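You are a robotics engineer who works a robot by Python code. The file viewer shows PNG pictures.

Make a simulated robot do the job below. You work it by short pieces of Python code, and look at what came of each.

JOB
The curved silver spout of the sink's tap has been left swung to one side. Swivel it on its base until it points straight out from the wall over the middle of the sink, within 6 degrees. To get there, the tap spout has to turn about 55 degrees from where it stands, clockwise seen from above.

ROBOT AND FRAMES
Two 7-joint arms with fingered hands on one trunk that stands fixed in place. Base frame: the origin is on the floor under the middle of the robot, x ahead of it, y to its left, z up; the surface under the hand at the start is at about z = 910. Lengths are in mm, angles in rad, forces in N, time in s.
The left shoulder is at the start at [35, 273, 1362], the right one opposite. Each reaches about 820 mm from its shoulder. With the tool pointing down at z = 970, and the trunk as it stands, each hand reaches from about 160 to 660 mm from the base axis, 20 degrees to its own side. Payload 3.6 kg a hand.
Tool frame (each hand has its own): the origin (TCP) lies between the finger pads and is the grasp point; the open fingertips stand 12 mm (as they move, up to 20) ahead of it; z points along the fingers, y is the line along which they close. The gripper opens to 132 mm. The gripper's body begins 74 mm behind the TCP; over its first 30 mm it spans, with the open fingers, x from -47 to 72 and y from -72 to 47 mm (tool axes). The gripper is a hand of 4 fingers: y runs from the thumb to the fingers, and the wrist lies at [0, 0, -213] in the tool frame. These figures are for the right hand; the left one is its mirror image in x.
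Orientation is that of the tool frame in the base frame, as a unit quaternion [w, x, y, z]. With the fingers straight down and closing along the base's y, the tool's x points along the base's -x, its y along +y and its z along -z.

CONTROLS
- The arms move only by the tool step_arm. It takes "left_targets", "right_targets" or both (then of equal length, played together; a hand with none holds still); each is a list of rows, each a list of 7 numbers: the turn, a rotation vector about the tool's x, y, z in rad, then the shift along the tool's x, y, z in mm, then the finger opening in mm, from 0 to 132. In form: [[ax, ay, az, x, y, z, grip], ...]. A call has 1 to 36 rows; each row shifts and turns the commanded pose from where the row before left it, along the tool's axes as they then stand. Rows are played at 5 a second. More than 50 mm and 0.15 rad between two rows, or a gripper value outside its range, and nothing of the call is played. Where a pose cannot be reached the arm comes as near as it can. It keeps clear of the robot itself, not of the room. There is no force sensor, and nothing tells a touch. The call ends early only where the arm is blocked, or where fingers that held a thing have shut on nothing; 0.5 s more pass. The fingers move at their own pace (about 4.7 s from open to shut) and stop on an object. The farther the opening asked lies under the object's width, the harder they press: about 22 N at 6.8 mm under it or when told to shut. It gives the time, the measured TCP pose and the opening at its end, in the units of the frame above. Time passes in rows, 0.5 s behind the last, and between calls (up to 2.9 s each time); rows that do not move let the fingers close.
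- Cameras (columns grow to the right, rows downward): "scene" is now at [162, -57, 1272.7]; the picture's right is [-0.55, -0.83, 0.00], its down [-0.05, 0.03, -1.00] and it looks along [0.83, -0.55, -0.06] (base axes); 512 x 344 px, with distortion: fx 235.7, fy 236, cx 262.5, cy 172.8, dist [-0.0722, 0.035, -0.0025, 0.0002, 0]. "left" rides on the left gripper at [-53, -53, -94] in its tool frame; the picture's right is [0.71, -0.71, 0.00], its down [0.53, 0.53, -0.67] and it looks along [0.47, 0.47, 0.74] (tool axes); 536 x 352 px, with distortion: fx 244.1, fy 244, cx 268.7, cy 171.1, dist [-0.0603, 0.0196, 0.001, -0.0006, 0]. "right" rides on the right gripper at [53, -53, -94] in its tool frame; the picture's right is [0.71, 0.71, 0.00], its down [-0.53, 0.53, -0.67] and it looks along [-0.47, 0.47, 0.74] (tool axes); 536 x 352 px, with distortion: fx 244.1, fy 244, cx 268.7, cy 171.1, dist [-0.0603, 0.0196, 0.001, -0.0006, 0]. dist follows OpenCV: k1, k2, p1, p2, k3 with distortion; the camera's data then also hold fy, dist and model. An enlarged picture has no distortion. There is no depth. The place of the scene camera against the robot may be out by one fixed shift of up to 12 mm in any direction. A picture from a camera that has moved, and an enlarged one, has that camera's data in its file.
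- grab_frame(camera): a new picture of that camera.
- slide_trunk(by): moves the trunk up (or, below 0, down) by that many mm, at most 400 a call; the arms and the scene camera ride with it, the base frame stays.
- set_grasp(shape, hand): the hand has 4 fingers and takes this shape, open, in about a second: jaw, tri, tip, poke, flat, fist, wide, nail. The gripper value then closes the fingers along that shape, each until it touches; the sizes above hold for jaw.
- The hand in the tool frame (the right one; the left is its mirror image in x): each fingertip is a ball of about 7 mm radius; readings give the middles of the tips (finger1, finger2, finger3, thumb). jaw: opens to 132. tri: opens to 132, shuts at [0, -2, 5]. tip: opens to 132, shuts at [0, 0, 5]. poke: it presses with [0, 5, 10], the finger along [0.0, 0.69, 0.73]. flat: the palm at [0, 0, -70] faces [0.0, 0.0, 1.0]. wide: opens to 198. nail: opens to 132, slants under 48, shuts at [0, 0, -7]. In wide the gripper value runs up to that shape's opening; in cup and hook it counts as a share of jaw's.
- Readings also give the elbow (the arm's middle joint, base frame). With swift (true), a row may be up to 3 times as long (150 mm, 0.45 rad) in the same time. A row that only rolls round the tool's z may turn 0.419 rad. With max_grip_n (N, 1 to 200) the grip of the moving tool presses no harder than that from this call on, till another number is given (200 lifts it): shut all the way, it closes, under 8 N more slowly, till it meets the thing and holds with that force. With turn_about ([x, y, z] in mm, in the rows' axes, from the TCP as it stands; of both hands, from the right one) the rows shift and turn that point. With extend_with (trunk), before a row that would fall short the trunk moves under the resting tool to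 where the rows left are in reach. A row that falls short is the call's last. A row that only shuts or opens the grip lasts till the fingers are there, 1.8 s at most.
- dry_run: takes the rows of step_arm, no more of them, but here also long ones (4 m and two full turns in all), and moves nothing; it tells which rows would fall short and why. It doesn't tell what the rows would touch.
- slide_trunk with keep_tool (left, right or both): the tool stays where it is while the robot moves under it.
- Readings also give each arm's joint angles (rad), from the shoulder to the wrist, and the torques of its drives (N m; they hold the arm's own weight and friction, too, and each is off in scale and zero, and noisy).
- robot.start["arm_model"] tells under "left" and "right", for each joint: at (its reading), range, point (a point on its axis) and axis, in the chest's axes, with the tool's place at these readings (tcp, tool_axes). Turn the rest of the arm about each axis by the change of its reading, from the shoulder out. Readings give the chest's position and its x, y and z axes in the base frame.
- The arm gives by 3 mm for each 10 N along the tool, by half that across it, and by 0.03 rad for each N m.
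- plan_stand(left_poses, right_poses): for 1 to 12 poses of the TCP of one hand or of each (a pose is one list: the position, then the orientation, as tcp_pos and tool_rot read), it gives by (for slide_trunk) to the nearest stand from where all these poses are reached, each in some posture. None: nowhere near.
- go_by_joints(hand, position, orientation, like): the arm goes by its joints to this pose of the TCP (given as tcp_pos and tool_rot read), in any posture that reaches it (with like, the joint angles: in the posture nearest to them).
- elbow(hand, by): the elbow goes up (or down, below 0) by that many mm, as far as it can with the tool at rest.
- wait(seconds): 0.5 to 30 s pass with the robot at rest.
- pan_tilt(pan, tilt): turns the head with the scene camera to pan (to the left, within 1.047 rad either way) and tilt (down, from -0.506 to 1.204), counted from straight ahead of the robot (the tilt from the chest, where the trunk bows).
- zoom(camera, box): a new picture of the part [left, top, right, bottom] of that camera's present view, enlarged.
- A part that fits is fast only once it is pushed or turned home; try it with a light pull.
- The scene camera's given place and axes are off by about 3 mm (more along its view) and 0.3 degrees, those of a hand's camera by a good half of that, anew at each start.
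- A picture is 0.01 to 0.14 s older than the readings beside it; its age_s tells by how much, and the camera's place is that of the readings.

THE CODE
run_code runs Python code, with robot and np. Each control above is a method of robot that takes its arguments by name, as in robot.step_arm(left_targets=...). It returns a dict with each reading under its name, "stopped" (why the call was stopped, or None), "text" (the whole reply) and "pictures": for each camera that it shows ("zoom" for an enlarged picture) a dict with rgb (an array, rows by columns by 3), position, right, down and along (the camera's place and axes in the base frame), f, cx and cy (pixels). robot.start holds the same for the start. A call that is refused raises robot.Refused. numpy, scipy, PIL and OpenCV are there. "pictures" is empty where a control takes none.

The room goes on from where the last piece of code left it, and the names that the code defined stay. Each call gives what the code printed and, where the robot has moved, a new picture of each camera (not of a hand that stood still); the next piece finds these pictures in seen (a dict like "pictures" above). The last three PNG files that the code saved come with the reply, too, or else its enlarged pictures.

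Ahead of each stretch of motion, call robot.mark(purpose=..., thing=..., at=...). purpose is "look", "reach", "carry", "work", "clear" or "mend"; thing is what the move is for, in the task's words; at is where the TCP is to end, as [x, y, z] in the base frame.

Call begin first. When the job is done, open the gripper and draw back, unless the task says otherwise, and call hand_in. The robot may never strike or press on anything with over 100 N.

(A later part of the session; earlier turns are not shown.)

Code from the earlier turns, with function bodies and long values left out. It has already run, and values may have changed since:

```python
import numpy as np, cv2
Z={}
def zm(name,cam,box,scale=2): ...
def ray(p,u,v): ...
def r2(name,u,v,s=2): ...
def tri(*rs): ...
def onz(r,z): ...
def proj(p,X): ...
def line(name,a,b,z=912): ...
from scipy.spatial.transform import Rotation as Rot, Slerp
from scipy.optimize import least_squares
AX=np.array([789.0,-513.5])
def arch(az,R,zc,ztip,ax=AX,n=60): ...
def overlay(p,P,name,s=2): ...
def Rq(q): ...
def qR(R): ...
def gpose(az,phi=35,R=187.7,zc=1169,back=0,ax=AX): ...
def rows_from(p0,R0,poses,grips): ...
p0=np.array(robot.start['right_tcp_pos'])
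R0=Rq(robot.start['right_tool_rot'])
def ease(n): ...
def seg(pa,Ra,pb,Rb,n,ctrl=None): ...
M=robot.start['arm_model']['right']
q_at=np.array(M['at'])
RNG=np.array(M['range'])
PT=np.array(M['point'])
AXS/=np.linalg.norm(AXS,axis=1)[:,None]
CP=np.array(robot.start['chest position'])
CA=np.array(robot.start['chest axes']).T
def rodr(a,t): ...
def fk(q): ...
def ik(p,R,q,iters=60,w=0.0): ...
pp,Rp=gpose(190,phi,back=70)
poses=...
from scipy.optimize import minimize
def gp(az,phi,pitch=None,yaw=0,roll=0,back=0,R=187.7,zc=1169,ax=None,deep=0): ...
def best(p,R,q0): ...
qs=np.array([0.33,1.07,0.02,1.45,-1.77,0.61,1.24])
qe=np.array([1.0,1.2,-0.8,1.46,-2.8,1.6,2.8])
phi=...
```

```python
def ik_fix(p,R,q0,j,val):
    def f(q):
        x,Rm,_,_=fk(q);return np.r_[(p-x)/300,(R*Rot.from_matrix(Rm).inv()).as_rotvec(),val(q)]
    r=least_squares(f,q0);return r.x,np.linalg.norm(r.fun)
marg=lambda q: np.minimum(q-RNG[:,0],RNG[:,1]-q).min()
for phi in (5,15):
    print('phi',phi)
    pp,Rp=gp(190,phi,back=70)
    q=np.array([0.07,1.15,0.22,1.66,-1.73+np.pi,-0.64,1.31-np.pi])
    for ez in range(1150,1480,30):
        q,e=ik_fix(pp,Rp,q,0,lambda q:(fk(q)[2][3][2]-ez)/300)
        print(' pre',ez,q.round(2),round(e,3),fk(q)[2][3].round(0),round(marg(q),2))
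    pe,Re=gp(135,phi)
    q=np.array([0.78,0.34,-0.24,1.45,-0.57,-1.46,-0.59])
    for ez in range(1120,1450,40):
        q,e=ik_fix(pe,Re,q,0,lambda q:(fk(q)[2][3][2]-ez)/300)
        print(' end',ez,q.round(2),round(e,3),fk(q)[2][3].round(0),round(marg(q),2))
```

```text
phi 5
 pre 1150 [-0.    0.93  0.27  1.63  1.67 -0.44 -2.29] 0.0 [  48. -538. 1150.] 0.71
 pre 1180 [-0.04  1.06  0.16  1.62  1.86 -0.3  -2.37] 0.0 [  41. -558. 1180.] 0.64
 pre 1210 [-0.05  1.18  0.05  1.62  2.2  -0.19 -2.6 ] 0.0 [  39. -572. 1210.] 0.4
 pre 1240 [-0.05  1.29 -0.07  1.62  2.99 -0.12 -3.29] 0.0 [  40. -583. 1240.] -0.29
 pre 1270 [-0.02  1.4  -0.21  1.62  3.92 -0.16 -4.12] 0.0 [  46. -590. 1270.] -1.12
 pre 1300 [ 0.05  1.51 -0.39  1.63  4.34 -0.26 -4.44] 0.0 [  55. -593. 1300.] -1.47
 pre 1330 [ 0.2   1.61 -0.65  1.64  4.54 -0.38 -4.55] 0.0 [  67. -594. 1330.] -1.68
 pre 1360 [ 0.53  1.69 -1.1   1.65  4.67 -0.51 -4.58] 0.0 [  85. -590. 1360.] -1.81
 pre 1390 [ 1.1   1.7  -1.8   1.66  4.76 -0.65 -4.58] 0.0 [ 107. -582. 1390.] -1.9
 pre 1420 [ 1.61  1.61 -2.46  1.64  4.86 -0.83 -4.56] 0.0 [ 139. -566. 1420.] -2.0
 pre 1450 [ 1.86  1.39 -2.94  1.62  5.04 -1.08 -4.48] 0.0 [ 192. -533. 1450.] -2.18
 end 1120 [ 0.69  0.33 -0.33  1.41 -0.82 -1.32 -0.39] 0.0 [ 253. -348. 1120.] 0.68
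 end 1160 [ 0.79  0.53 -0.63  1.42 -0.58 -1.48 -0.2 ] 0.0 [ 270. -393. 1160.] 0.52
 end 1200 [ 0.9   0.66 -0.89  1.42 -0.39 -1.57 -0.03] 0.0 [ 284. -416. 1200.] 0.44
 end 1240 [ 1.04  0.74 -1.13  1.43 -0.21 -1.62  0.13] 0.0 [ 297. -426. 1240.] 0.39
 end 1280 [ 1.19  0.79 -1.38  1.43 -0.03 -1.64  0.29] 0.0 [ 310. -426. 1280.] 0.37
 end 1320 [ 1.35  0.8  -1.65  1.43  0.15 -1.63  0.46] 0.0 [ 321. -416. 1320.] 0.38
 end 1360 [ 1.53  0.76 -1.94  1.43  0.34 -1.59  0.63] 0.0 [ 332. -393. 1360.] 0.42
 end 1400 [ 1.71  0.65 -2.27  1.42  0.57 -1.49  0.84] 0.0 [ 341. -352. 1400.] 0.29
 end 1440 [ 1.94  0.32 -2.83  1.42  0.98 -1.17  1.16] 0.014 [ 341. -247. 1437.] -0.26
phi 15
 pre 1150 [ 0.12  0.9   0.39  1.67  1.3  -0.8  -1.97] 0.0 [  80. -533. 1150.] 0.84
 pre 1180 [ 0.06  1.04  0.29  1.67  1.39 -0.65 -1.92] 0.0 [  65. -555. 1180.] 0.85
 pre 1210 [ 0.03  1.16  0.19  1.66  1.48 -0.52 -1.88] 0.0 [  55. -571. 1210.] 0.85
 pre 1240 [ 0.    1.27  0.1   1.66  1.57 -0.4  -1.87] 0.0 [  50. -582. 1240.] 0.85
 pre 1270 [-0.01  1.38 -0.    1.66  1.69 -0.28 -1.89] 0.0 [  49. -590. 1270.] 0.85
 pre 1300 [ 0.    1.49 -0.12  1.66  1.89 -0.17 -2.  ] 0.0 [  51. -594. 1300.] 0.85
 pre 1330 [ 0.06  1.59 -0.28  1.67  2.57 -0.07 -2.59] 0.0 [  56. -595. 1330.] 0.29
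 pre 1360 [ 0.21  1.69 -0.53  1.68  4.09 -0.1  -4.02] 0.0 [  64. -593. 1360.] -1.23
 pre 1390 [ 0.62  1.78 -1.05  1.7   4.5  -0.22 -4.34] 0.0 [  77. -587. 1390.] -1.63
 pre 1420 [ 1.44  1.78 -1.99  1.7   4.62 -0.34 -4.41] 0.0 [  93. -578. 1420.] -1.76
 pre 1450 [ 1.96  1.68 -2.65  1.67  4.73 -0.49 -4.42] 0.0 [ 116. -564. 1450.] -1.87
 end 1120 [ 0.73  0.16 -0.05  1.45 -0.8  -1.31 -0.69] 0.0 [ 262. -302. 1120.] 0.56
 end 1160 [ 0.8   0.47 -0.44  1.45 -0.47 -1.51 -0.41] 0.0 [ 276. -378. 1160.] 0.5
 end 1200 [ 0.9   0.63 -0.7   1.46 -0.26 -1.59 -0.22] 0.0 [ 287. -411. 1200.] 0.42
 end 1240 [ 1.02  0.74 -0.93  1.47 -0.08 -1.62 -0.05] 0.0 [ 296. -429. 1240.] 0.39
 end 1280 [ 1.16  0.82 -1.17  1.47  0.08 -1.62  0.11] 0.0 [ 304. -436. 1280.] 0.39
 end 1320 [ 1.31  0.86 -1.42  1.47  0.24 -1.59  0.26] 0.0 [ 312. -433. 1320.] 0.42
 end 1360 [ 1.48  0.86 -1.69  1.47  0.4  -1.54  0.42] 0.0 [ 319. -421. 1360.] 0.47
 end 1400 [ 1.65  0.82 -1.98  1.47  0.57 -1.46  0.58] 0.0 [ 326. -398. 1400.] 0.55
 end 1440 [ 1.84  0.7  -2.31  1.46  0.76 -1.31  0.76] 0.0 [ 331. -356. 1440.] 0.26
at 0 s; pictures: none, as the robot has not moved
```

```python
for phi,yaw,ez in ((15,0,1240),(10,-10,1200),(10,-20,1230)):
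    pp,Rp=gp(190,phi,back=70,yaw=yaw)
    q=np.array([0.07,1.15,0.22,1.66,0.8,-0.64,-1.3])
    q,e=ik_fix(pp,Rp,q,0,lambda q:(fk(q)[2][3][2]-ez)/300)
    print(phi,yaw,q.round(2),e,pp)
    Rprev=R0;tot=0
    for s in np.linspace(0,1,11):
        x,Rm,pts,_=fk(q_at+(q-q_at)*s)
        d=(pp-p0)/np.linalg.norm(pp-p0)
        Rn=Rot.from_matrix(Rm);tot+=(Rprev.inv()*Rn).magnitude();Rprev=Rn
        print('  ',round(s,1),x.round(0),'z',Rm[:,2].round(2),'y',Rm[:,1].round(2),'off',np.linalg.norm(np.cross(x-p0,d)).round(0))
    print('  total turn',tot,'direct',(R0.inv()*Rp).magnitude())
for phi,roll in ((25,-45),(30,-45),(35,-45),(40,-45)):
    pp,Rp=gp(190,phi,back=70,roll=roll)
    poses=seg(p0,R0,pp,Rp,14)+[gp(190,phi,back=35,roll=roll),gp(190,phi,roll=roll)]+[gp(a,phi,roll=roll) for a in np.linspace(185,130,12)]+[gp(135,phi,back=50,roll=roll),gp(135,phi,back=100,roll=roll)]
    print(phi,roll,robot.dry_run(right_targets=rows_from(p0,R0,poses,[80]*len(poses)))['text'])
```

```text
15 0 [ 0.    1.27  0.1   1.66  1.57 -0.4  -1.87] 3.2392758684717197e-13 [ 540.713 -557.28  1211.408]
   0.0 [ 276. -315. 1282.] z [ 0.  0. -1.] y [0. 1. 0.] off 2.0
   0.1 [ 290. -266. 1302.] z [ 0.02  0.39 -0.92] y [-0.27  0.89  0.37] off 48.0
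   0.2 [ 318. -236. 1346.] z [ 0.11  0.71 -0.7 ] y [-0.51  0.64  0.57] off 105.0
   0.3 [ 358. -235. 1401.] z [ 0.25  0.88 -0.4 ] y [-0.71  0.45  0.55] off 165.0
   0.4 [ 403. -267. 1451.] z [ 0.43  0.9  -0.09] y [-0.81  0.43  0.4 ] off 216.0
   0.5 [ 449. -327. 1481.] z [0.62 0.77 0.15] y [-0.78  0.57  0.26] off 247.0
   0.6 [ 490. -402. 1479.] z [0.79 0.56 0.26] y [-0.61  0.77  0.2 ] off 249.0
   0.7 [ 521. -476. 1443.] z [0.91 0.33 0.25] y [-0.38  0.91  0.17] off 219.0
   0.8 [ 540. -533. 1377.] z [0.98 0.17 0.11] y [-0.18  0.97  0.13] off 160.0
   0.9 [ 546. -562. 1295.] z [ 0.99  0.11 -0.08] y [-0.1   0.99  0.06] off 83.0
   1.0 [ 541. -557. 1211.] z [ 0.95  0.17 -0.26] y [-0.17  0.98  0.  ] off 0.0
  total turn 3.4010822050682785 direct 1.3169590017072148
10 -10 [-0.04  1.13  0.11  1.82  0.67 -0.37 -1.11] 3.056862676956086e-11 [ 536.587 -545.664 1197.268]
   0.0 [ 276. -315. 1282.] z [ 0.  0. -1.] y [0. 1. 0.] off 2.0
   0.1 [ 295. -278. 1293.] z [ 0.05  0.34 -0.94] y [-0.23  0.92  0.32] off 41.0
   0.2 [ 323. -254. 1321.] z [ 0.15  0.62 -0.77] y [-0.45  0.74  0.5 ] off 86.0
   0.3 [ 357. -249. 1358.] z [ 0.28  0.8  -0.53] y [-0.63  0.57  0.52] off 130.0
   0.4 [ 395. -268. 1394.] z [ 0.43  0.86 -0.27] y [-0.75  0.51  0.43] off 169.0
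   0.5 [ 435. -308. 1419.] z [ 0.59  0.81 -0.03] y [-0.77  0.57  0.3 ] off 195.0
   0.6 [ 471. -365. 1424.] z [0.74 0.66 0.14] y [-0.67  0.71  0.2 ] off 203.0
   0.7 [ 502. -427. 1402.] z [0.87 0.46 0.2 ] y [-0.49  0.86  0.15] off 187.0
   0.8 [ 524. -485. 1354.] z [0.96 0.25 0.16] y [-0.27  0.96  0.11] off 146.0
   0.9 [ 536. -527. 1283.] z [1.   0.08 0.03] y [-0.08  0.99  0.05] off 82.0
   1.0 [ 537. -546. 1197.] z [ 0.99 -0.   -0.17] y [-0.    1.   -0.03] off 0.0
  total turn 3.1190839639946413 direct 1.3972435392970866
10 -20 [ 0.02  1.25 -0.1   1.94  0.03 -0.6  -0.38] 1.4142605040877413e-11 [ 537.603 -533.517 1196.719]
   0.0 [ 276. -315. 1282.] z [ 0.  0. -1.] y [0. 1. 0.] off 2.0
   0.1 [ 303. -286. 1286.] z [ 0.09  0.29 -0.95] y [-0.18  0.94  0.27] off 39.0
   0.2 [ 336. -267. 1303.] z [ 0.21  0.54 -0.82] y [-0.36  0.82  0.45] off 78.0
   0.3 [ 372. -263. 1327.] z [ 0.35  0.7  -0.63] y [-0.51  0.7   0.5 ] off 115.0
   0.4 [ 411. -277. 1351.] z [ 0.51  0.76 -0.41] y [-0.61  0.65  0.45] off 145.0
   0.5 [ 449. -307. 1368.] z [ 0.66  0.73 -0.2 ] y [-0.64  0.68  0.36] off 164.0
   0.6 [ 483. -352. 1372.] z [ 0.8   0.6  -0.04] y [-0.57  0.77  0.27] off 168.0
   0.7 [ 511. -404. 1357.] z [0.91 0.42 0.05] y [-0.42  0.88  0.2 ] off 154.0
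   0.8 [ 531. -456. 1321.] z [0.98 0.21 0.06] y [-0.22  0.97  0.14] off 121.0
   0.9 [ 540. -502. 1267.] z [ 1.    0.   -0.02] y [0.   1.   0.06] off 69.0
   1.0 [ 538. -534. 1197.] z [ 0.97 -0.18 -0.16] y [ 0.17  0.98 -0.06] off 0.0
  total turn 2.80812241294137 direct 1.4091924389789698
25 -45 every row is in reach
right fingertips at the last pose, as now bent (base frame): [[549.0, -348.0, 1204.0], [621.0, -276.0, 1204.0], [652.0, -306.0, 1296.0], [579.0, -379.0, 1297.0]]
30 -45 right hand would fall short: row 18, 19, 20, 21, 22, 23, 24, 25, 26, 27, 28, 29, 30 (row 18: the arm can't take that pose from this posture; short by 6.0 mm and 0.035 rad; another posture of the arm reaches the last pose; with extend_with the robot looks for a place from which the rows are in reach)
right fingertips at the last pose, as now bent (base frame): [[552.0, -350.0, 1220.0], [624.0, -278.0, 1220.0], [660.0, -314.0, 1308.0], [588.0, -387.0, 1309.0]]
35 -45 right hand would fall short: row 22, 23, 24, 25, 26, 27, 28, 29, 30 (row 22: joint 1, 2 at its end (1 is at the shoulder); short by 7.0 mm and 0.035 rad; another posture of the arm reaches the last pose; with extend_with the robot looks for a place from which the rows are in reach)
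right fingertips at the last pose, as now bent (base frame): [[556.0, -353.0, 1237.0], [628.0, -281.0, 1237.0], [669.0, -322.0, 1320.0], [597.0, -395.0, 1321.0]]
40 -45 right hand would fall short: row 22, 23, 24, 25, 26, 27, 28, 29, 30 (row 22: joint 1, 2 at its end (1 is at the shoulder); short by 11.0 mm and 0.07 rad; another posture of the arm reaches the last pose; with extend_with the robot looks for a place from which the rows are in reach)
right fingertips at the last pose, as now bent (base frame): [[560.0, -359.0, 1253.0], [632.0, -287.0, 1253.0], [679.0, -333.0, 1331.0], [606.0, -406.0, 1331.0]]
at 0 s; pictures: scene
```

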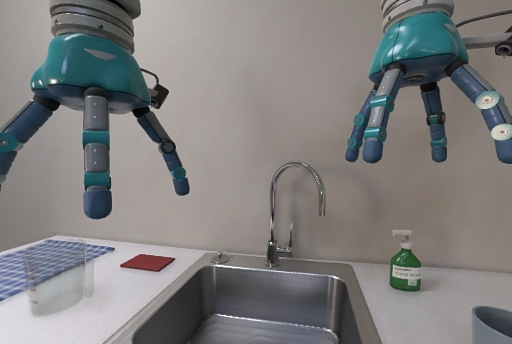

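```python
cands={}
for phi,yaw,ez in ((0,0,1330),(0,-10,1330),(0,-10,1290),(5,-10,1350),(0,-15,1320)):
    pp,Rp=gp(190,phi,back=80,yaw=yaw)
    q=np.array([0.2,1.6,-0.6,1.7,-1.5,-0.45,1.5])
    q,e=ik_fix(pp,Rp,q,0,lambda q:(fk(q)[2][3][2]-ez)/300)
    cands[(phi,yaw,ez)]=q
    print(phi,yaw,ez,q.round(2),e,pp)
    Rprev=R0;tot=0
    for s in np.linspace(0,1,11):
        x,Rm,pts,_=fk(q_at+(q-q_at)*s)
        d=(pp-p0)/np.linalg.norm(pp-p0)
        Rn=Rot.from_matrix(Rm);tot+=(Rprev.inv()*Rn).magnitude();Rprev=Rn
        if round(s*10)%2==0: print('  ',round(s,1),x.round(0),'z',Rm[:,2].round(2),'y',Rm[:,1].round(2),'off',np.linalg.norm(np.cross(x-p0,d)).round(0))
    print('  total turn',tot,'direct',(R0.inv()*Rp).magnitude())
    for i,(p,R) in enumerate([gp(190,phi,back=40,yaw=yaw)]+[gp(a,phi,yaw=yaw) for a in np.linspace(190,135,12)]+[gp(135,phi,yaw=yaw,back=b) for b in (40,80)]):
        q,e=ik(p,R,q,30,0)
        if i%2==0: print('     ',i,q.round(2),round(e,3),fk(q)[2][3].round(0),round(marg(q),2))
for phi in (-5,0,5):
  for yaw in (0,-10,-20):
    pp,Rp=gp(190,phi,back=80,yaw=yaw)
    poses=seg(p0,R0,pp,Rp,16)+[gp(190,phi,back=40,yaw=yaw)]+[gp(a,phi,yaw=yaw) for a in np.linspace(190,130,13)]+[gp(135,phi,back=b,yaw=yaw) for b in (40,80)]
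    print(phi,yaw,robot.dry_run(right_targets=rows_from(p0,R0,poses,[80]*len(poses)))['text'].split('\n')[0])
```

```text
1.5764096627708777
      0 [ 0.41  1.5  -0.88  1.51 -1.74 -0.5   1.71] 0.0 [ 100. -587. 1305.] 1.0
      2 [ 0.4   1.34 -0.7   1.51 -1.39 -0.33  1.23] 0.0 [ 118. -575. 1263.] 1.0
      4 [ 0.49  1.33 -0.83  1.7  -0.72 -0.62  0.57] 0.0 [ 133. -571. 1266.] 0.82
      6 [ 0.6   1.22 -0.9   1.78 -0.51 -0.93  0.31] 0.0 [ 164. -554. 1248.] 0.74
      8 [ 0.69  1.05 -0.93  1.75 -0.44 -1.2   0.16] 0.0 [ 203. -521. 1222.] 0.76
      10 [ 0.79  0.85 -0.94  1.62 -0.45 -1.42  0.07] 0.0 [ 244. -473. 1202.] 0.59
      12 [ 0.9   0.65 -0.95  1.38 -0.48 -1.56  0.05] 0.0 [ 283. -413. 1195.] 0.44
      14 [ 0.85  0.61 -0.99  1.61 -0.54 -1.8  -0.02] 0.0 [ 276. -406. 1178.] 0.2
0 -10 1330 [ 0.3   1.61 -0.87  1.8  -1.13 -0.65  1.13] 2.610860698965961e-16 [ 524.152 -546.094 1169.   ]
   0.0 [ 276. -315. 1282.] z [ 0.  0. -1.] y [0. 1. 0.] off 2.0
   0.2 [ 365. -327. 1277.] z [ 0.3   0.31 -0.9 ] y [-0.06  0.95  0.31] off 55.0
   0.4 [ 445. -373. 1274.] z [ 0.61  0.42 -0.67] y [-0.16  0.89  0.42] off 85.0
   0.6 [ 501. -440. 1256.] z [ 0.84  0.35 -0.41] y [-0.2   0.91  0.37] off 82.0
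   0.8 [ 526. -504. 1218.] z [ 0.97  0.18 -0.19] y [-0.14  0.97  0.22] off 50.0
   1.0 [ 524. -546. 1169.] z [ 1.  0. -0.] y [0. 1. 0.] off 0.0
  total turn 1.890412801505733 direct 1.5687983314595508
      0 [ 0.4   1.5  -0.87  1.67 -1.12 -0.55  1.09] 0.0 [  99. -587. 1304.] 0.85
      2 [ 0.54  1.38 -0.92  1.62 -0.84 -0.58  0.77] 0.0 [ 132. -575. 1283.] 0.89
      4 [ 0.62  1.31 -0.98  1.75 -0.54 -0.89  0.45] 0.0 [ 155. -564. 1272.] 0.76
      6 [ 0.7   1.16 -1.    1.77 -0.42 -1.18  0.26] 0.0 [ 190. -539. 1247.] 0.74
      8 [ 0.79  0.97 -1.01  1.69 -0.4  -1.43  0.15] 0.0 [ 230. -499. 1223.] 0.58
      10 [ 0.88  0.77 -1.01  1.5  -0.41 -1.6   0.1 ] 0.0 [ 270. -446. 1208.] 0.4
      12 [ 1.    0.56 -1.01  1.19 -0.42 -1.7   0.09] 0.0 [ 305. -379. 1208.] 0.31
      14 [ 0.98  0.5  -1.05  1.37 -0.47 -1.93  0.04] 0.0 [ 304. -362. 1195.] 0.08
0 -10 1290 [ 0.04  1.48 -0.48  1.78 -1.13 -0.5   1.  ] 1.835416097359342e-10 [ 524.152 -546.094 1169.   ]
   0.0 [ 276. -315. 1282.] z [ 0.  0. -1.] y [0. 1. 0.] off 2.0
   0.2 [ 362. -320. 1279.] z [ 0.29  0.33 -0.9 ] y [-0.11  0.94  0.31] off 58.0
   0.4 [ 441. -359. 1279.] z [ 0.58  0.47 -0.67] y [-0.23  0.88  0.41] off 92.0
   0.6 [ 498. -423. 1264.] z [ 0.82  0.41 -0.4 ] y [-0.28  0.9   0.35] off 92.0
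   0.8 [ 526. -493. 1226.] z [ 0.96  0.23 -0.17] y [-0.19  0.96  0.2 ] off 59.0
   1.0 [ 524. -546. 1169.] z [ 1.  0. -0.] y [0. 1. 0.] off 0.0
  total turn 1.9300785288371933 direct 1.5687983314595508
      0 [ 0.2   1.38 -0.53  1.66 -1.11 -0.4   0.93] 0.0 [  81. -584. 1265.] 0.86
      2 [ 0.41  1.32 -0.7   1.62 -0.81 -0.5   0.63] 0.0 [ 121. -573. 1257.] 0.9
      4 [ 0.52  1.26 -0.82  1.74 -0.53 -0.84  0.34] 0.0 [ 146. -562. 1250.] 0.77
      6 [ 0.61  1.11 -0.85  1.77 -0.45 -1.14  0.17] 0.0 [ 180. -536. 1223.] 0.75
      8 [ 0.7   0.92 -0.87  1.68 -0.46 -1.39  0.06] 0.0 [ 221. -494. 1199.] 0.62
      10 [ 0.81  0.72 -0.89  1.5  -0.5  -1.56  0.02] 0.0 [ 262. -439. 1187.] 0.44
      12 [ 0.95  0.52 -0.9   1.19 -0.53 -1.66  0.03] 0.0 [ 299. -373. 1192.] 0.34
      14 [ 0.92  0.45 -0.94  1.37 -0.59 -1.88 -0.03] 0.0 [ 295. -356. 1176.] 0.12
5 -10 1350 [ 0.27  1.67 -0.78  1.85 -0.97 -0.53  1.02] 1.7462325555823287e-09 [ 524.799 -545.98  1184.046]
   0.0 [ 276. -315. 1282.] z [ 0.  0. -1.] y [0. 1. 0.] off 2.0
   0.2 [ 356. -320. 1276.] z [ 0.27  0.32 -0.91] y [-0.08  0.95  0.3 ] off 52.0
   0.4 [ 432. -358. 1276.] z [ 0.56  0.44 -0.7 ] y [-0.19  0.89  0.41] off 82.0
   0.6 [ 490. -420. 1263.] z [ 0.8   0.39 -0.46] y [-0.23  0.9   0.36] off 82.0
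   0.8 [ 520. -489. 1231.] z [ 0.94  0.22 -0.25] y [-0.17  0.96  0.2 ] off 51.0
   1.0 [ 525. -546. 1184.] z [ 1.   -0.   -0.09] y [-0.    1.   -0.02] off 0.0
  total turn 1.8449954214076225 direct 1.4829505526463251
      0 [ 0.38  1.55 -0.79  1.71 -0.92 -0.43  0.91] 0.0 [  93. -589. 1318.] 0.8
      2 [ 0.61  1.45 -0.96  1.67 -0.63 -0.53  0.62] 0.0 [ 132. -578. 1305.] 0.85
      4 [ 0.72  1.37 -1.06  1.79 -0.36 -0.87  0.37] 0.0 [ 158. -568. 1298.] 0.72
      6 [ 0.8   1.22 -1.07  1.81 -0.26 -1.18  0.22] 0.0 [ 195. -544. 1274.] 0.7
      8 [ 0.88  1.03 -1.08  1.73 -0.23 -1.45  0.14] 0.0 [ 237. -506. 1251.] 0.56
      10 [ 0.97  0.83 -1.08  1.54 -0.23 -1.63  0.1 ] 0.0 [ 278. -454. 1236.] 0.37
      12 [ 1.07  0.61 -1.08  1.24 -0.24 -1.73  0.1 ] 0.0 [ 312. -389. 1233.] 0.28
      14 [ 1.07  0.56 -1.11  1.43 -0.27 -1.97  0.06] 0.0 [ 315. -372. 1224.] 0.04
0 -15 1320 [ 0.28  1.58 -0.82  1.86 -0.91 -0.71  0.89] 2.381666732567364e-09 [ 524.456 -539.121 1169.   ]
   0.0 [ 276. -315. 1282.] z [ 0.  0. -1.] y [0. 1. 0.] off 2.0
   0.2 [ 360. -315. 1277.] z [ 0.29  0.36 -0.89] y [-0.11  0.93  0.34] off 58.0
   0.4 [ 440. -351. 1278.] z [ 0.6   0.49 -0.64] y [-0.23  0.86  0.45] off 93.0
   0.6 [ 498. -416. 1264.] z [ 0.84  0.4  -0.36] y [-0.26  0.89  0.39] off 94.0
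   0.8 [ 527. -486. 1225.] z [ 0.97  0.18 -0.15] y [-0.14  0.96  0.22] off 59.0
   1.0 [ 524. -539. 1169.] z [ 1.   -0.09 -0.  ] y [0.09 1.   0.  ] off 0.0
  total turn 2.0333971395893546 direct 1.5707047852280798
      0 [ 0.38  1.47 -0.82  1.72 -0.89 -0.61  0.84] 0.0 [  99. -586. 1296.] 0.79
      2 [ 0.53  1.36 -0.89  1.66 -0.69 -0.67  0.6 ] 0.0 [ 135. -572. 1276.] 0.86
      4 [ 0.61  1.26 -0.94  1.76 -0.48 -0.99  0.35] 0.0 [ 161. -558. 1259.] 0.76
      6 [ 0.69  1.09 -0.95  1.75 -0.41 -1.27  0.19] 0.0 [ 198. -529. 1232.] 0.74
      8 [ 0.79  0.9  -0.96  1.64 -0.42 -1.5   0.1 ] 0.0 [ 239. -484. 1210.] 0.5
      10 [ 0.89  0.7  -0.97  1.42 -0.44 -1.66  0.07] 0.0 [ 278. -427. 1201.] 0.35
      12 [ 1.02  0.49 -0.97  1.07 -0.46 -1.73  0.09] 0.0 [ 312. -357. 1207.] 0.28
      14 [ 1.01  0.41 -1.01  1.23 -0.5  -1.94  0.04] 0.0 [ 310. -335. 1194.] 0.06
-5 0 every row is in reach
-5 -10 right hand would fall short: row 23, 24, 25, 26, 27, 28, 29, 30 (row 23: the arm would meet the robot's body; short by 6.0 mm and 0.035 rad; another posture of the arm reaches the last pose; with extend_with the robot looks for a place from which the rows are in reach)
-5 -20 right hand would fall short: row 22, 23, 24, 25, 26, 27, 28, 29, 30 (row 22: the arm would meet the robot's body; short by 12.0 mm and 0.07 rad; another posture of the arm reaches the last pose; with extend_with the robot looks for a place from which the rows are in reach)
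0 0 right hand would fall short: row 24, 25, 26, 27, 28, 29, 30 (row 24: the arm would meet the robot's body; short by 8.0 mm and 0.052 rad; another posture of the arm reaches the last pose; with extend_with the robot looks for a place from which the rows are in reach)
0 -10 right hand would fall short: row 23, 24, 25, 26, 27, 28, 29, 30 (row 23: the arm would meet the robot's body; short by 14.0 mm and 0.07 rad; another posture of the arm reaches the last pose; with extend_with the robot looks for a place from which the rows are in reach)
0 -20 right hand would fall short: row 21, 22, 23, 24, 25, 26, 27, 28, 29, 30 (row 21: the arm would meet the robot's body; short by 5.0 mm and 0.035 rad; another posture of the arm reaches the last pose; with extend_with the robot looks for a place from which the rows are in reach)
5 0 right hand would fall short: row 23, 24, 25, 26, 27, 28, 29, 30 (row 23: the arm would meet the robot's body; short by 3.0 mm and 0.017 rad; another posture of the arm reaches the last pose; with extend_with the robot looks for a place from which the rows are in reach)
5 -10 right hand would fall short: row 22, 23, 24, 25, 26, 27, 28, 29, 30 (row 22: the arm would meet the robot's body; short by 11.0 mm and 0.052 rad; another posture of the arm reaches the last pose; with extend_with the robot looks for a place from which the rows are in reach)
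5 -20 right hand would fall short: row 21, 22, 23, 24, 25, 26, 27, 28, 29, 30, 32 (row 21: the arm would meet the robot's body; short by 16.0 mm and 0.087 rad; another posture of the arm reaches the last pose; with extend_with the robot looks for a place from which the rows are in reach)
at 0 s; pictures: scene
```

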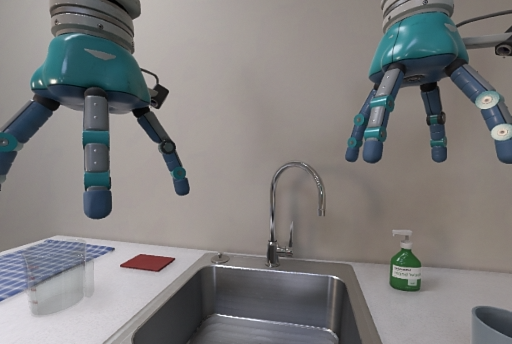

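```python
pp,Rp=gp(190,0,back=80,yaw=-6,zc=1162)
ql,e=ik_fix(pp,Rp,np.array([0.3,1.6,-0.87,1.75,-1.3,-0.6,1.3]),0,lambda q:(fk(q)[2][3][2]-1330)/300)
print(pp,ql,e)
robot.mark(purpose='reach',thing='tap spout',at=[float(v) for v in gp(190,0,yaw=-6,zc=1162)[0]])
r=robot.set_grasp(shape='tip',hand='right')
print(r['text'])
r=robot.go_by_joints(hand='right',position=[float(v) for v in pp],orientation=[float(v) for v in qR(Rp)],like=[float(v) for v in ql])
print(r['text'])
```

```text
[ 524.346 -551.674 1162.   ] [ 0.33   1.608 -0.932  1.721 -1.339 -0.637  1.346] 2.396573617471247e-11
clock: 0.9
left_tcp_pos: [417.0, -44.5, 1244.5]
left_tool_rot: [0.0, -0.002, 1.0, 0.0]
left_grip_width: 131.7
left_shape: jaw
left_fingertips: [[-72.3, -0.6, 5.0], [-0.1, 73.2, 4.9], [73.1, 0.2, 5.0], [0.3, -72.9, 5.0]]
left_joint angles: [2.325, 0.309, -1.993, 1.353, -0.599, 1.164, -0.494]
left_joint torques: [10.12, 5.22, 3.88, -3.23, 0.16, -0.02, 0.01]
left_elbow: [269.4, 191.4, 1550.6]
right_tcp_pos: [276.2, -313.6, 1280.0]
right_tool_rot: [0.0, 0.001, 1.0, 0.001]
right_grip_width: 131.8
right_shape: tip
right_fingertips: [[95.1, 0.4, -7.7], [-0.2, 72.4, 5.0], [-95.1, -0.5, -7.6], [-0.5, -73.6, 5.2]]
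right_joint angles: [-0.119, 2.325, 0.483, 2.269, -0.801, 1.307, 2.367]
right_joint torques: [5.22, 6.66, 2.66, -4.24, -0.07, -0.01, -0.03]
right_elbow: [61.1, -502.5, 1549.7]
trunk travel left (down, up): [-606.0, 70.0]
chest position: [2.0, -0.6, 1328.6]
chest axes: [[1.0, 0.0, -0.0019], [0.0, 1.0, 0.0], [0.0019, 0.0, 1.0]]
head pan, tilt: [-0.585, 0.054]
clock: 4.6
left_tcp_pos: [417.2, -45.0, 1245.0]
left_tool_rot: [0.0, -0.001, 1.0, 0.0]
left_grip_width: 131.7
left_shape: jaw
left_fingertips: [[-72.3, -0.6, 5.0], [-0.1, 73.2, 4.9], [73.1, 0.2, 5.0], [0.3, -72.9, 5.0]]
left_joint angles: [2.325, 0.309, -1.991, 1.349, -0.599, 1.168, -0.496]
left_joint torques: [10.06, 5.01, 3.94, -3.23, 0.16, -0.02, 0.02]
left_elbow: [270.9, 190.1, 1551.0]
right_tcp_pos: [524.0, -551.1, 1162.3]
right_tool_rot: [0.707, -0.026, 0.707, 0.026]
right_grip_width: 131.5
right_shape: tip
right_fingertips: [[95.4, -0.3, -9.9], [-0.2, 72.4, 5.0], [-96.3, 0.6, -9.7], [-0.5, -73.6, 5.2]]
right_joint angles: [0.297, 1.606, -0.881, 1.719, -1.353, -0.618, 1.353]
right_joint torques: [6.5, 15.32, 4.28, -0.03, -0.18, -0.47, -0.01]
right_elbow: [72.5, -589.5, 1327.7]
trunk travel left (down, up): [-606.0, 70.0]
chest position: [0.3, -0.9, 1327.8]
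chest axes: [[1.0, -0.0001, -0.002], [0.0001, 1.0, 0.0001], [0.002, -0.0001, 1.0]]
head pan, tilt: [-0.585, 0.054]
at 5 s; pictures: scene, right
```

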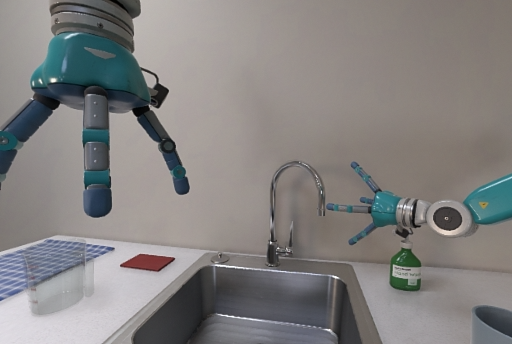

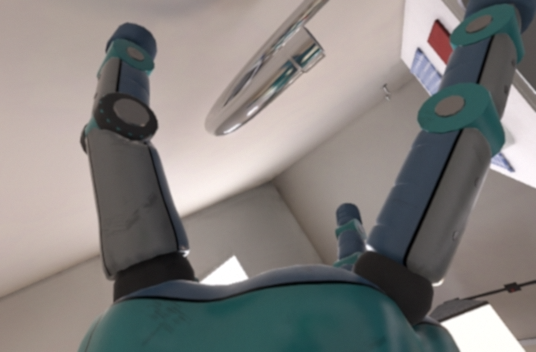

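```python
last=r
zm('r_sp','right',[170,0,390,145])
zm('s_sp','scene',[255,150,385,237])
overlay(Z['r_sp'],arch(190,187.7,1169,1120),'ov_r.png')
overlay(Z['s_sp'],np.vstack([arch(190,187.7,1169,1120),np.array(last['right_tcp_pos'])+Rq(last['right_tool_rot']).apply(last['right_fingertips'])]),'ov_s.png')
print(Z['r_sp']['position'],Z['s_sp']['position'])
```

```text
r_sp 563.7 240.1 411.2 (351, 536, 3)
s_sp 908.2 29.1 90.1 (346, 512, 3)
[ 435.2 -612.7 1109.3] [ 162.1  -57.  1271.8]
at 5 s; pictures: s_sp.png, ov_r.png, ov_s.png
```

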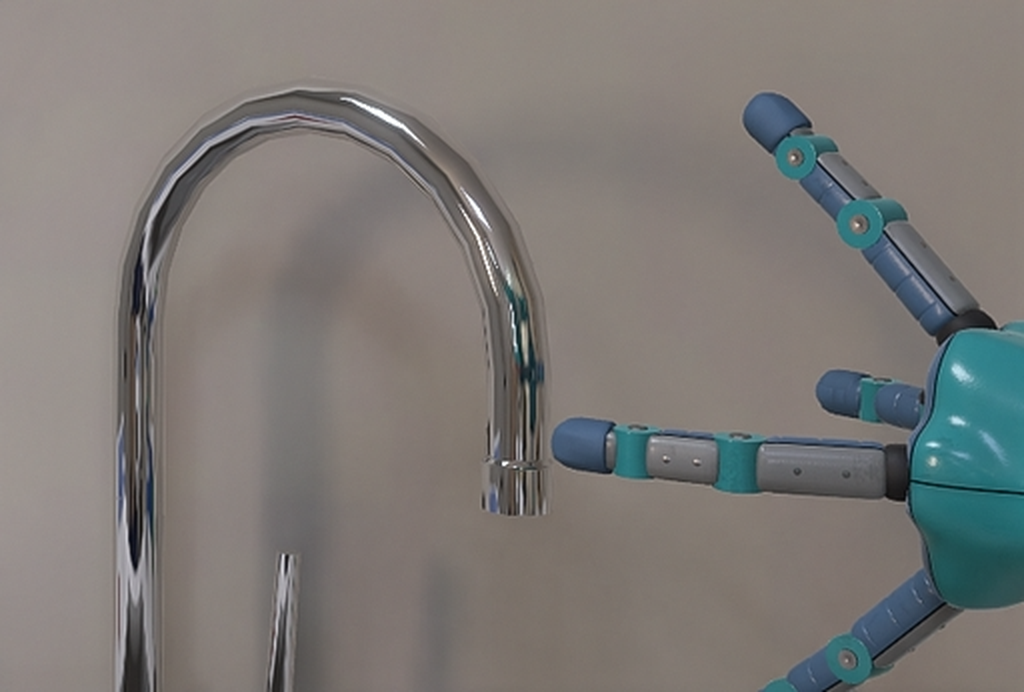

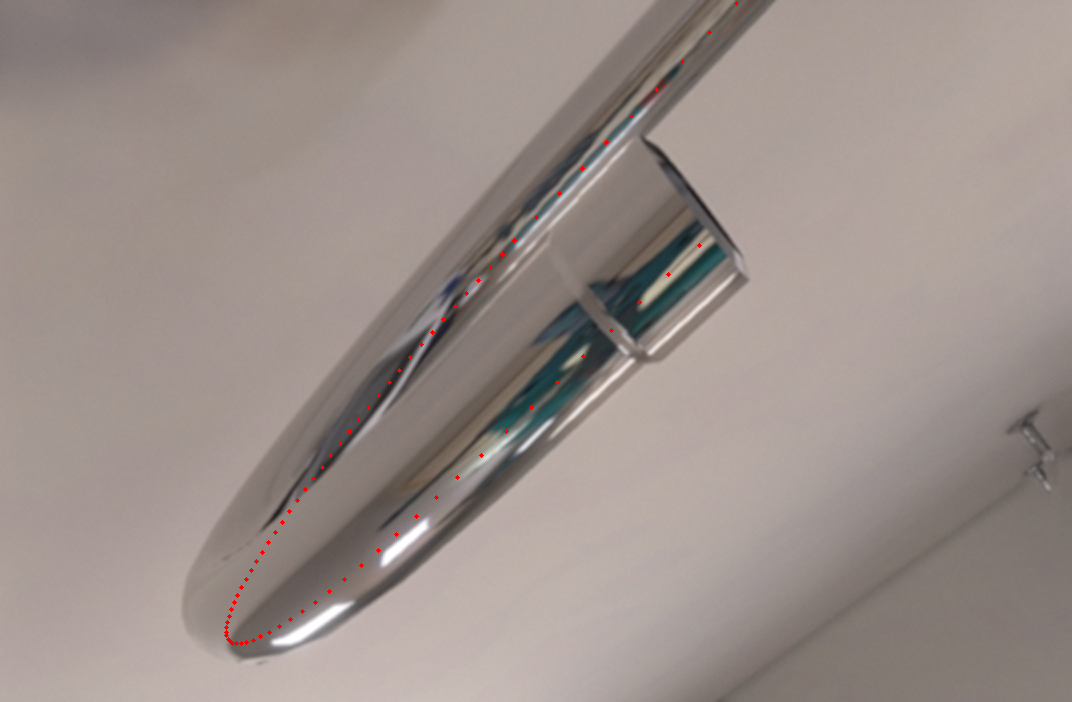

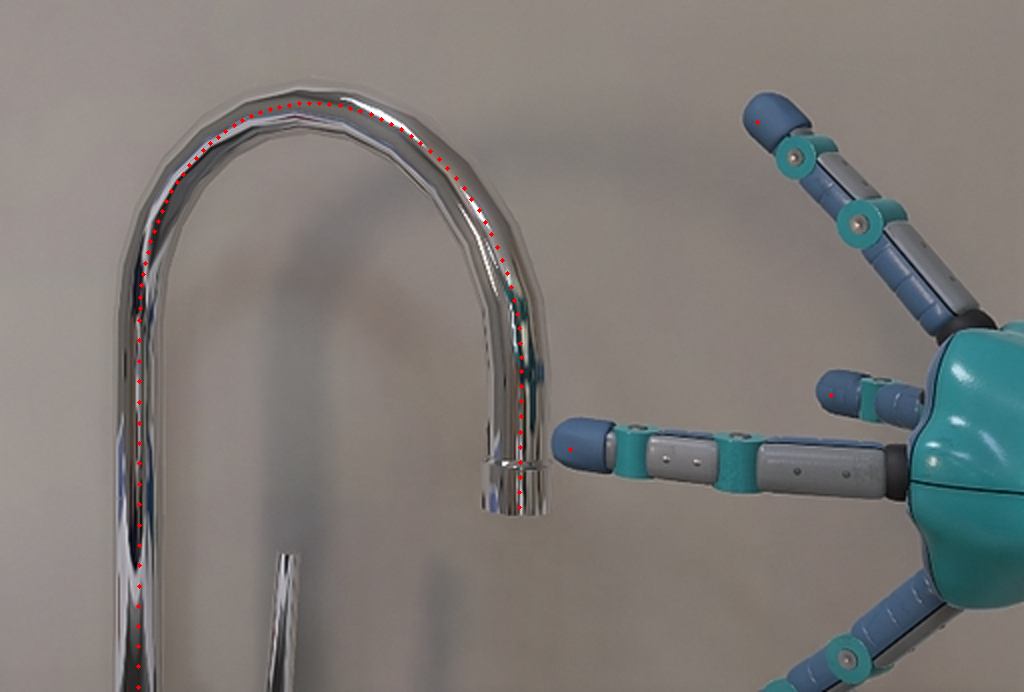

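```python
out,err=tri(r2('r_sp',696,205),r2('s_sp',516,512));print('outlet',out,err)
def tri2(rs,ws=None):
    A=[];b=[]
    for o,d in rs:
        n=np.array([-d[1],d[0]]);n/=np.linalg.norm(n);A.append(n);b.append(n@o[:2])
    A=np.array(A);b=np.array(b);x=np.linalg.lstsq(A,b,rcond=None)[0];return x,A@x-b
zm('r_col','right',[260,0,350,60])
print(tri2([r2('r_sp',715,0),r2('s_sp',137,600),r2('r_base',233,512)]))
print(tri2([r2('r_sp',715,0),r2('r_base',233,512)]))
print(tri2([r2('r_sp',715,0),r2('s_sp',137,600)]))
ax,_=tri2([r2('r_sp',715,0),r2('s_sp',137,600),r2('r_base',233,512)])
d=out[:2]-ax;print(np.linalg.norm(d),np.degrees(np.arctan2(d[1],d[0]))%360)
```

```text
outlet [ 608.26  -549.003 1117.215] [0.08649120979987501, 0.08649120979993385]
r_col 1329.4 63.0 964.2 (351, 536, 3)
(array([ 794.868, -515.638]), array([ 0.781,  1.027, -1.635]))
(array([ 799.654, -515.165]), array([ 0., -0.]))
(array([ 794.404, -516.57 ]), array([0., 0.]))
189.5672059138035 190.13721785220037
at 5 s; pictures: r_col.png
```

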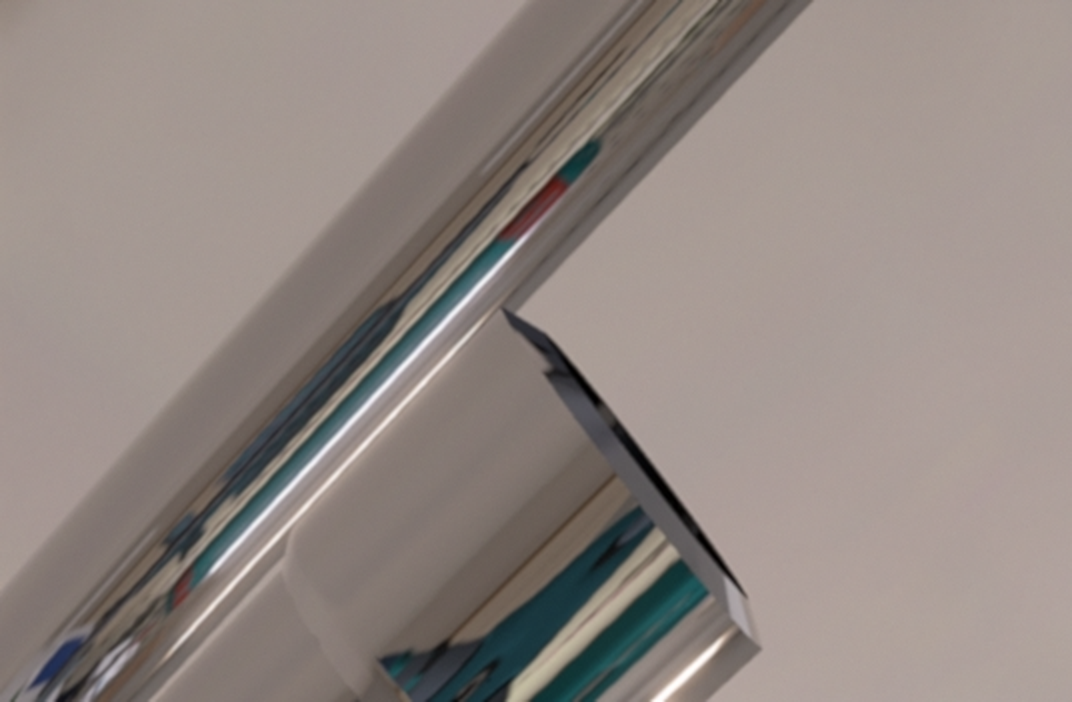

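```python
AX=np.array([794.7,-516.0]);RS=189.5;ZG=1160;YAW=-4
def G(az,back=0,yaw=YAW): return gp(az,0,yaw=yaw,back=back,R=RS,zc=ZG,ax=AX,deep=1)
pc,Rc=pp,Rp
pg,Rg=G(190.1)
app=seg(pc,Rc,pg,Rg,10)
sw=[G(190.1-55.1*s) for s in ease(16)]
ret=seg(*sw[-1],*G(135,back=90,yaw=20),6)
poses=app+sw+ret
d=robot.dry_run(right_targets=rows_from(pc,Rc,poses,[60]*len(poses)))
print(d['text'])
if d['text'].startswith('every row'):
    robot.mark(purpose='reach',thing='tap spout',at=[float(v) for v in pg])
    r=robot.step_arm(right_targets=rows_from(pc,Rc,app,np.linspace(124,58,10)))
    pc,Rc=pg,Rg;last=r
    print(r['stopped'],pg,qR(Rg));print({k:v for k,v in r.items() if k.startswith('right')})
    zm('s_g','scene',[270,165,390,245]);zm('r_g','right',[120,0,420,200])
```

```text
every row is in reach
right fingertips at the last pose, as now bent (base frame): [[570.0, -340.0, 1064.0], [614.0, -281.0, 1160.0], [570.0, -340.0, 1256.0], [553.0, -412.0, 1160.0]]
None [ 609.131 -549.126 1160.   ] [np.float64(0.7061051522495082), np.float64(-0.03762331679555708), np.float64(0.7061051522495083), np.float64(0.037623316795557075)]
{'right_tcp_pos': [610.5, -548.4, 1159.8], 'right_tool_rot': [0.706, -0.039, 0.706, 0.039], 'right_grip_width': 58.1, 'right_shape': 'tip', 'right_fingertips': [[94.3, 0.2, -8.2], [-0.6, 35.7, 4.9], [-95.5, 0.0, -7.7], [0.3, -35.5, 4.6]], 'right_joint angles': [0.538, 1.372, -0.913, 1.393, -1.632, -0.414, 1.562], 'right_joint torques': [9.55, 15.02, 4.6, 0.37, 0.05, -0.47, -0.1], 'right_elbow': [134.0, -571.6, 1278.3], "right joints allow a turn about the tool's z of": [1.396, -5.411]}
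s_g 979.0 -31.2 34.9 (346, 512, 3)
r_g 411.2 265.0 301.2 (351, 536, 3)
at 7 s; pictures: scene, right, s_g.png, r_g.png
```

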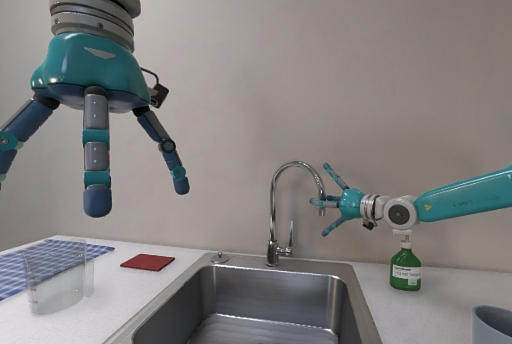

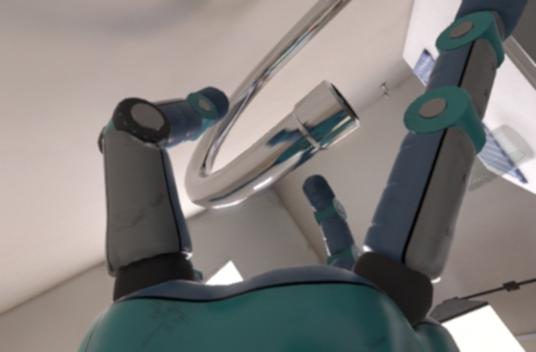

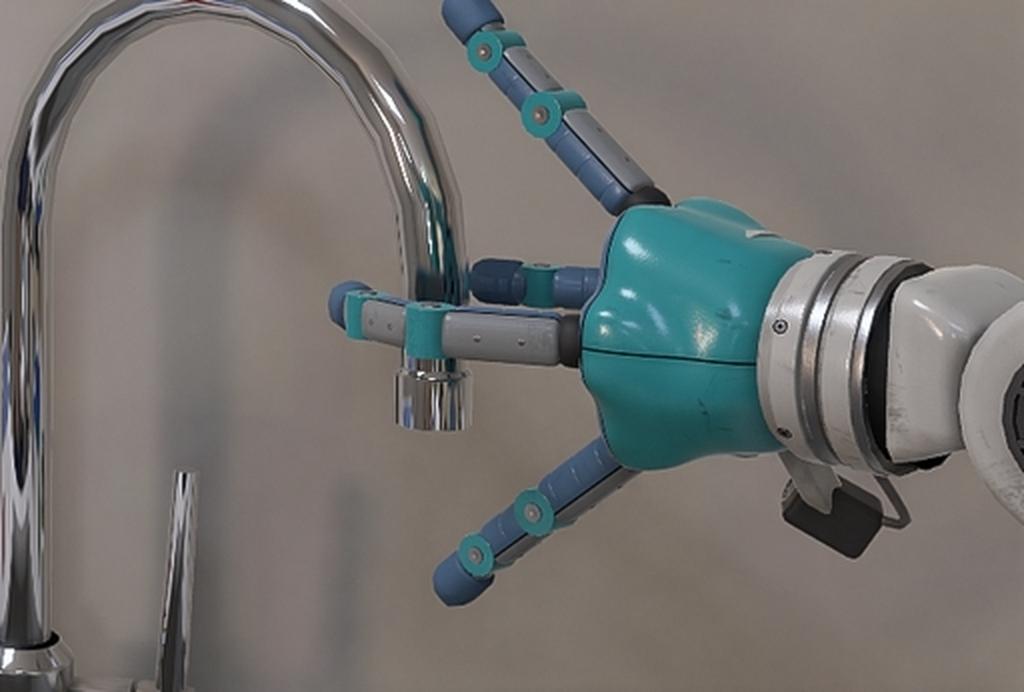

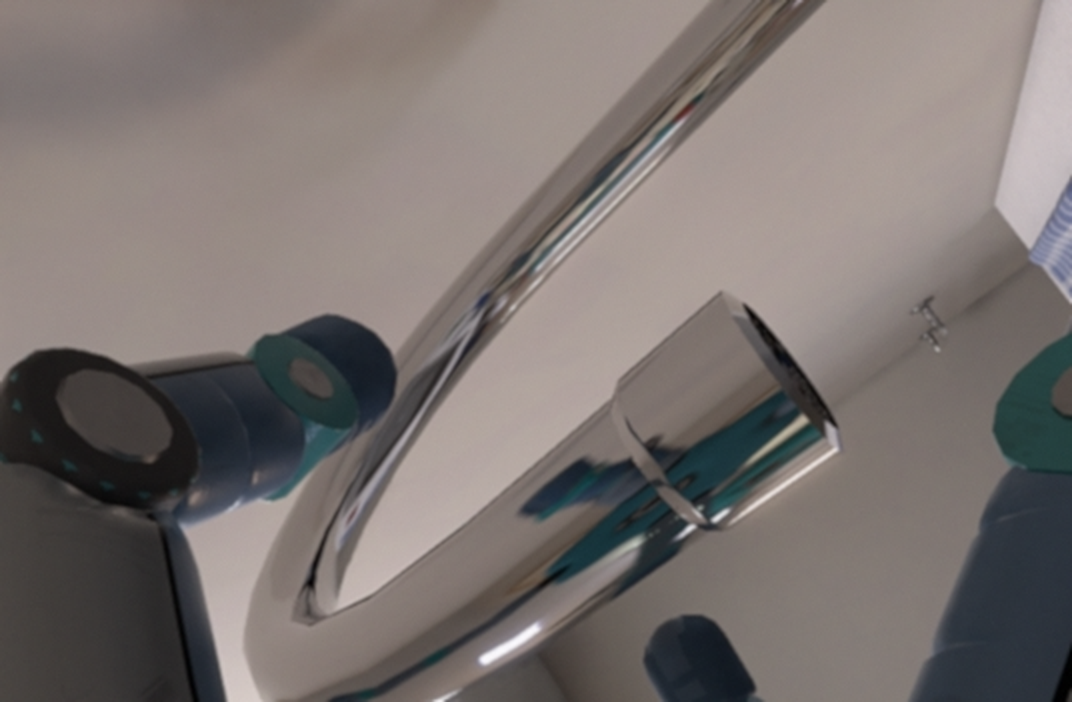

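```python
out,err=tri(r2('r_g',788,368),r2('s_g',433,426),r2('r_sp',696,205));print('outlet',out,err)
Rn=Rq(last['right_tool_rot']);pn=np.array(last['right_tcp_pos'])
print('tool',Rn.inv().apply(out-pn))
print(tri2([r2('r_g',766,0),r2('r_sp',715,0),r2('s_sp',137,600),r2('r_base',233,512)]))
tips=pn+Rn.apply(last['right_fingertips'])
overlay(Z['r_g'],np.vstack([arch(190.1,RS,1167,1117,AX),tips]),'ov_r.png')
overlay(Z['s_g'],np.vstack([arch(190.1,RS,1167,1117,AX),tips]),'ov_s.png')
```

```text
outlet [ 608.317 -549.591 1117.293] [0.49900382399638993, 0.23821450508292732, 0.5491595037044291]
tool [42.507 -0.943 -2.301]
(array([ 795.687, -516.021]), array([ 0.626,  0.198,  1.198, -1.806]))
at 7 s; pictures: ov_r.png, ov_s.png
```

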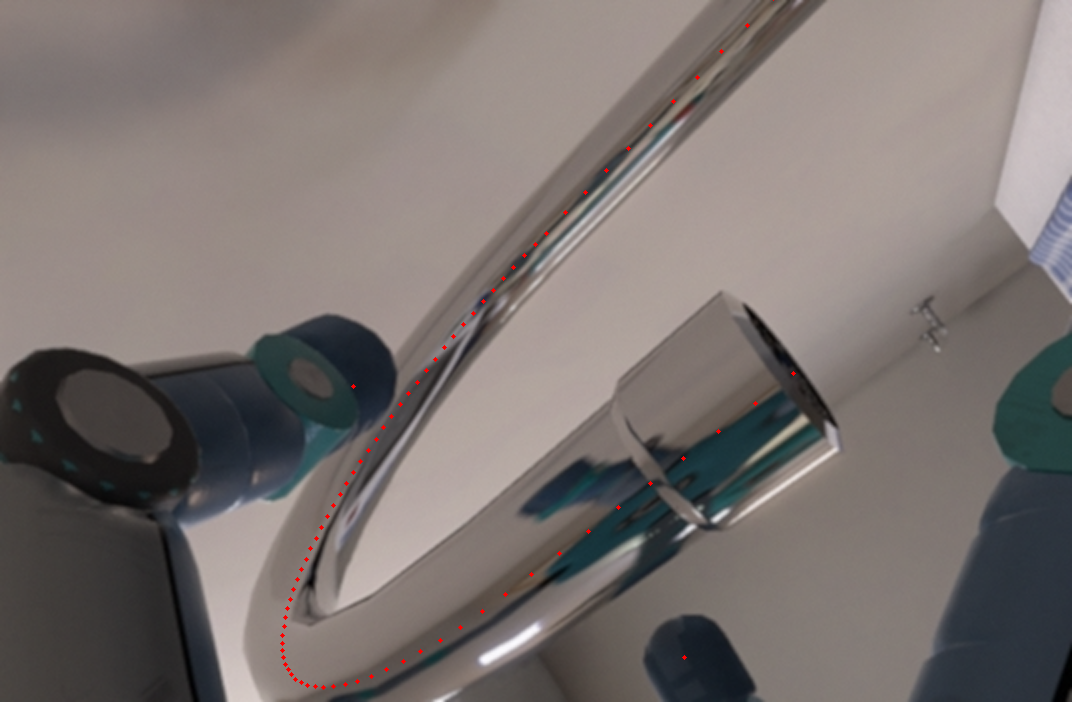

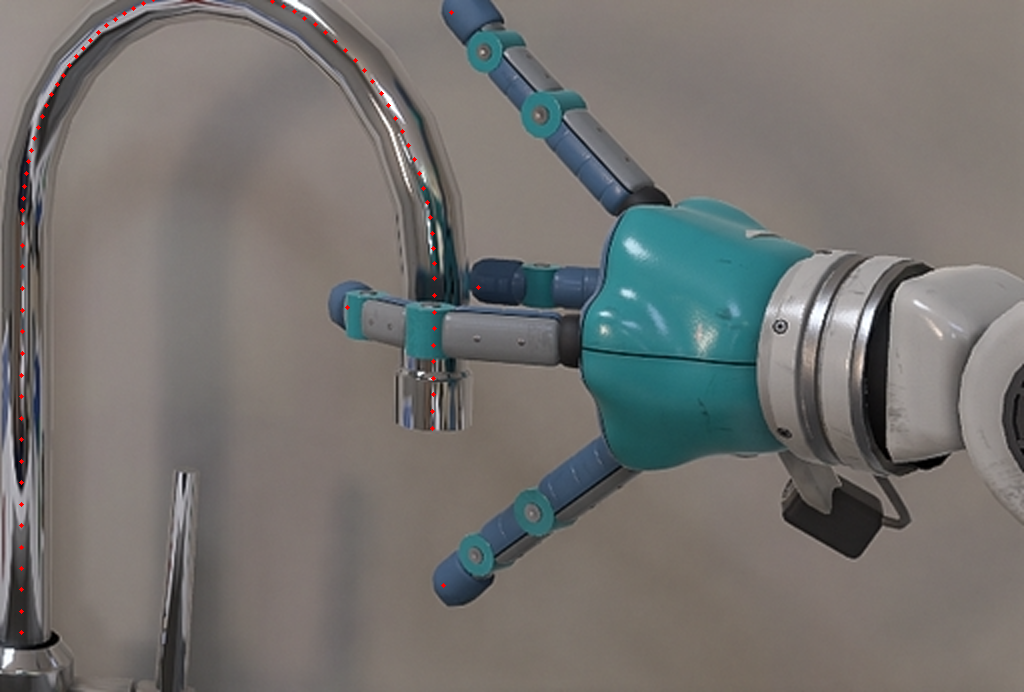

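```python
sh=np.array([0,-0.8,-4.0])
pg2=pc+Rc.apply(sh)
robot.mark(purpose='reach',thing='tap spout',at=[float(v) for v in pg2])
rows=[[0,0,0,0,-0.4,-2.0,52],[0,0,0,0,-0.4,-2.0,46],[0,0,0,0,0,0,0]]
r=robot.step_arm(right_targets=rows,max_grip_n=16)
pc=pg2;last=r
print(r['stopped'],pc);print({k:v for k,v in r.items() if k.startswith('right')})
zm('s_g','scene',[270,165,390,245]);zm('r_g','right',[120,0,420,200])
AX=np.array([795.3,-516.0])
def swing(p,R,deg):
    Q=Rot.from_rotvec([0,0,np.radians(deg)]);o=np.array([*AX,0.])
    return o+Q.apply(p-o),Q*R
sw=[swing(pc,Rc,-55.1*s) for s in ease(18)]
print(robot.dry_run(right_targets=rows_from(pc,Rc,sw,[0]*len(sw)))['text'])
```

```text
None [ 605.239 -550.346 1160.   ]
{'right_tcp_pos': [605.9, -551.0, 1158.7], 'right_tool_rot': [0.706, -0.039, 0.707, 0.039], 'right_grip_width': 19.3, 'right_shape': 'tip', 'right_fingertips': [[78.1, -0.7, 3.0], [0.2, 17.0, 4.6], [-82.6, -0.3, 0.2], [0.6, -14.2, 5.1]], 'right_joint angles': [0.525, 1.382, -0.911, 1.405, -1.628, -0.421, 1.564], 'right_joint torques': [8.98, 16.38, 4.61, -0.2, 0.06, -0.69, -0.05], 'right_elbow': [130.5, -575.4, 1281.2], "right joints allow a turn about the tool's z of": [1.396, -5.411]}
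s_g 979.0 -31.2 34.9 (346, 512, 3)
r_g 411.2 265.0 301.2 (351, 536, 3)
every row is in reach
right fingertips at the last pose, as now bent (base frame): [[660.0, -382.0, 1082.0], [674.0, -372.0, 1160.0], [659.0, -380.0, 1242.0], [651.0, -393.0, 1160.0]]
at 10 s; pictures: scene, right, s_g.png, r_g.png
```

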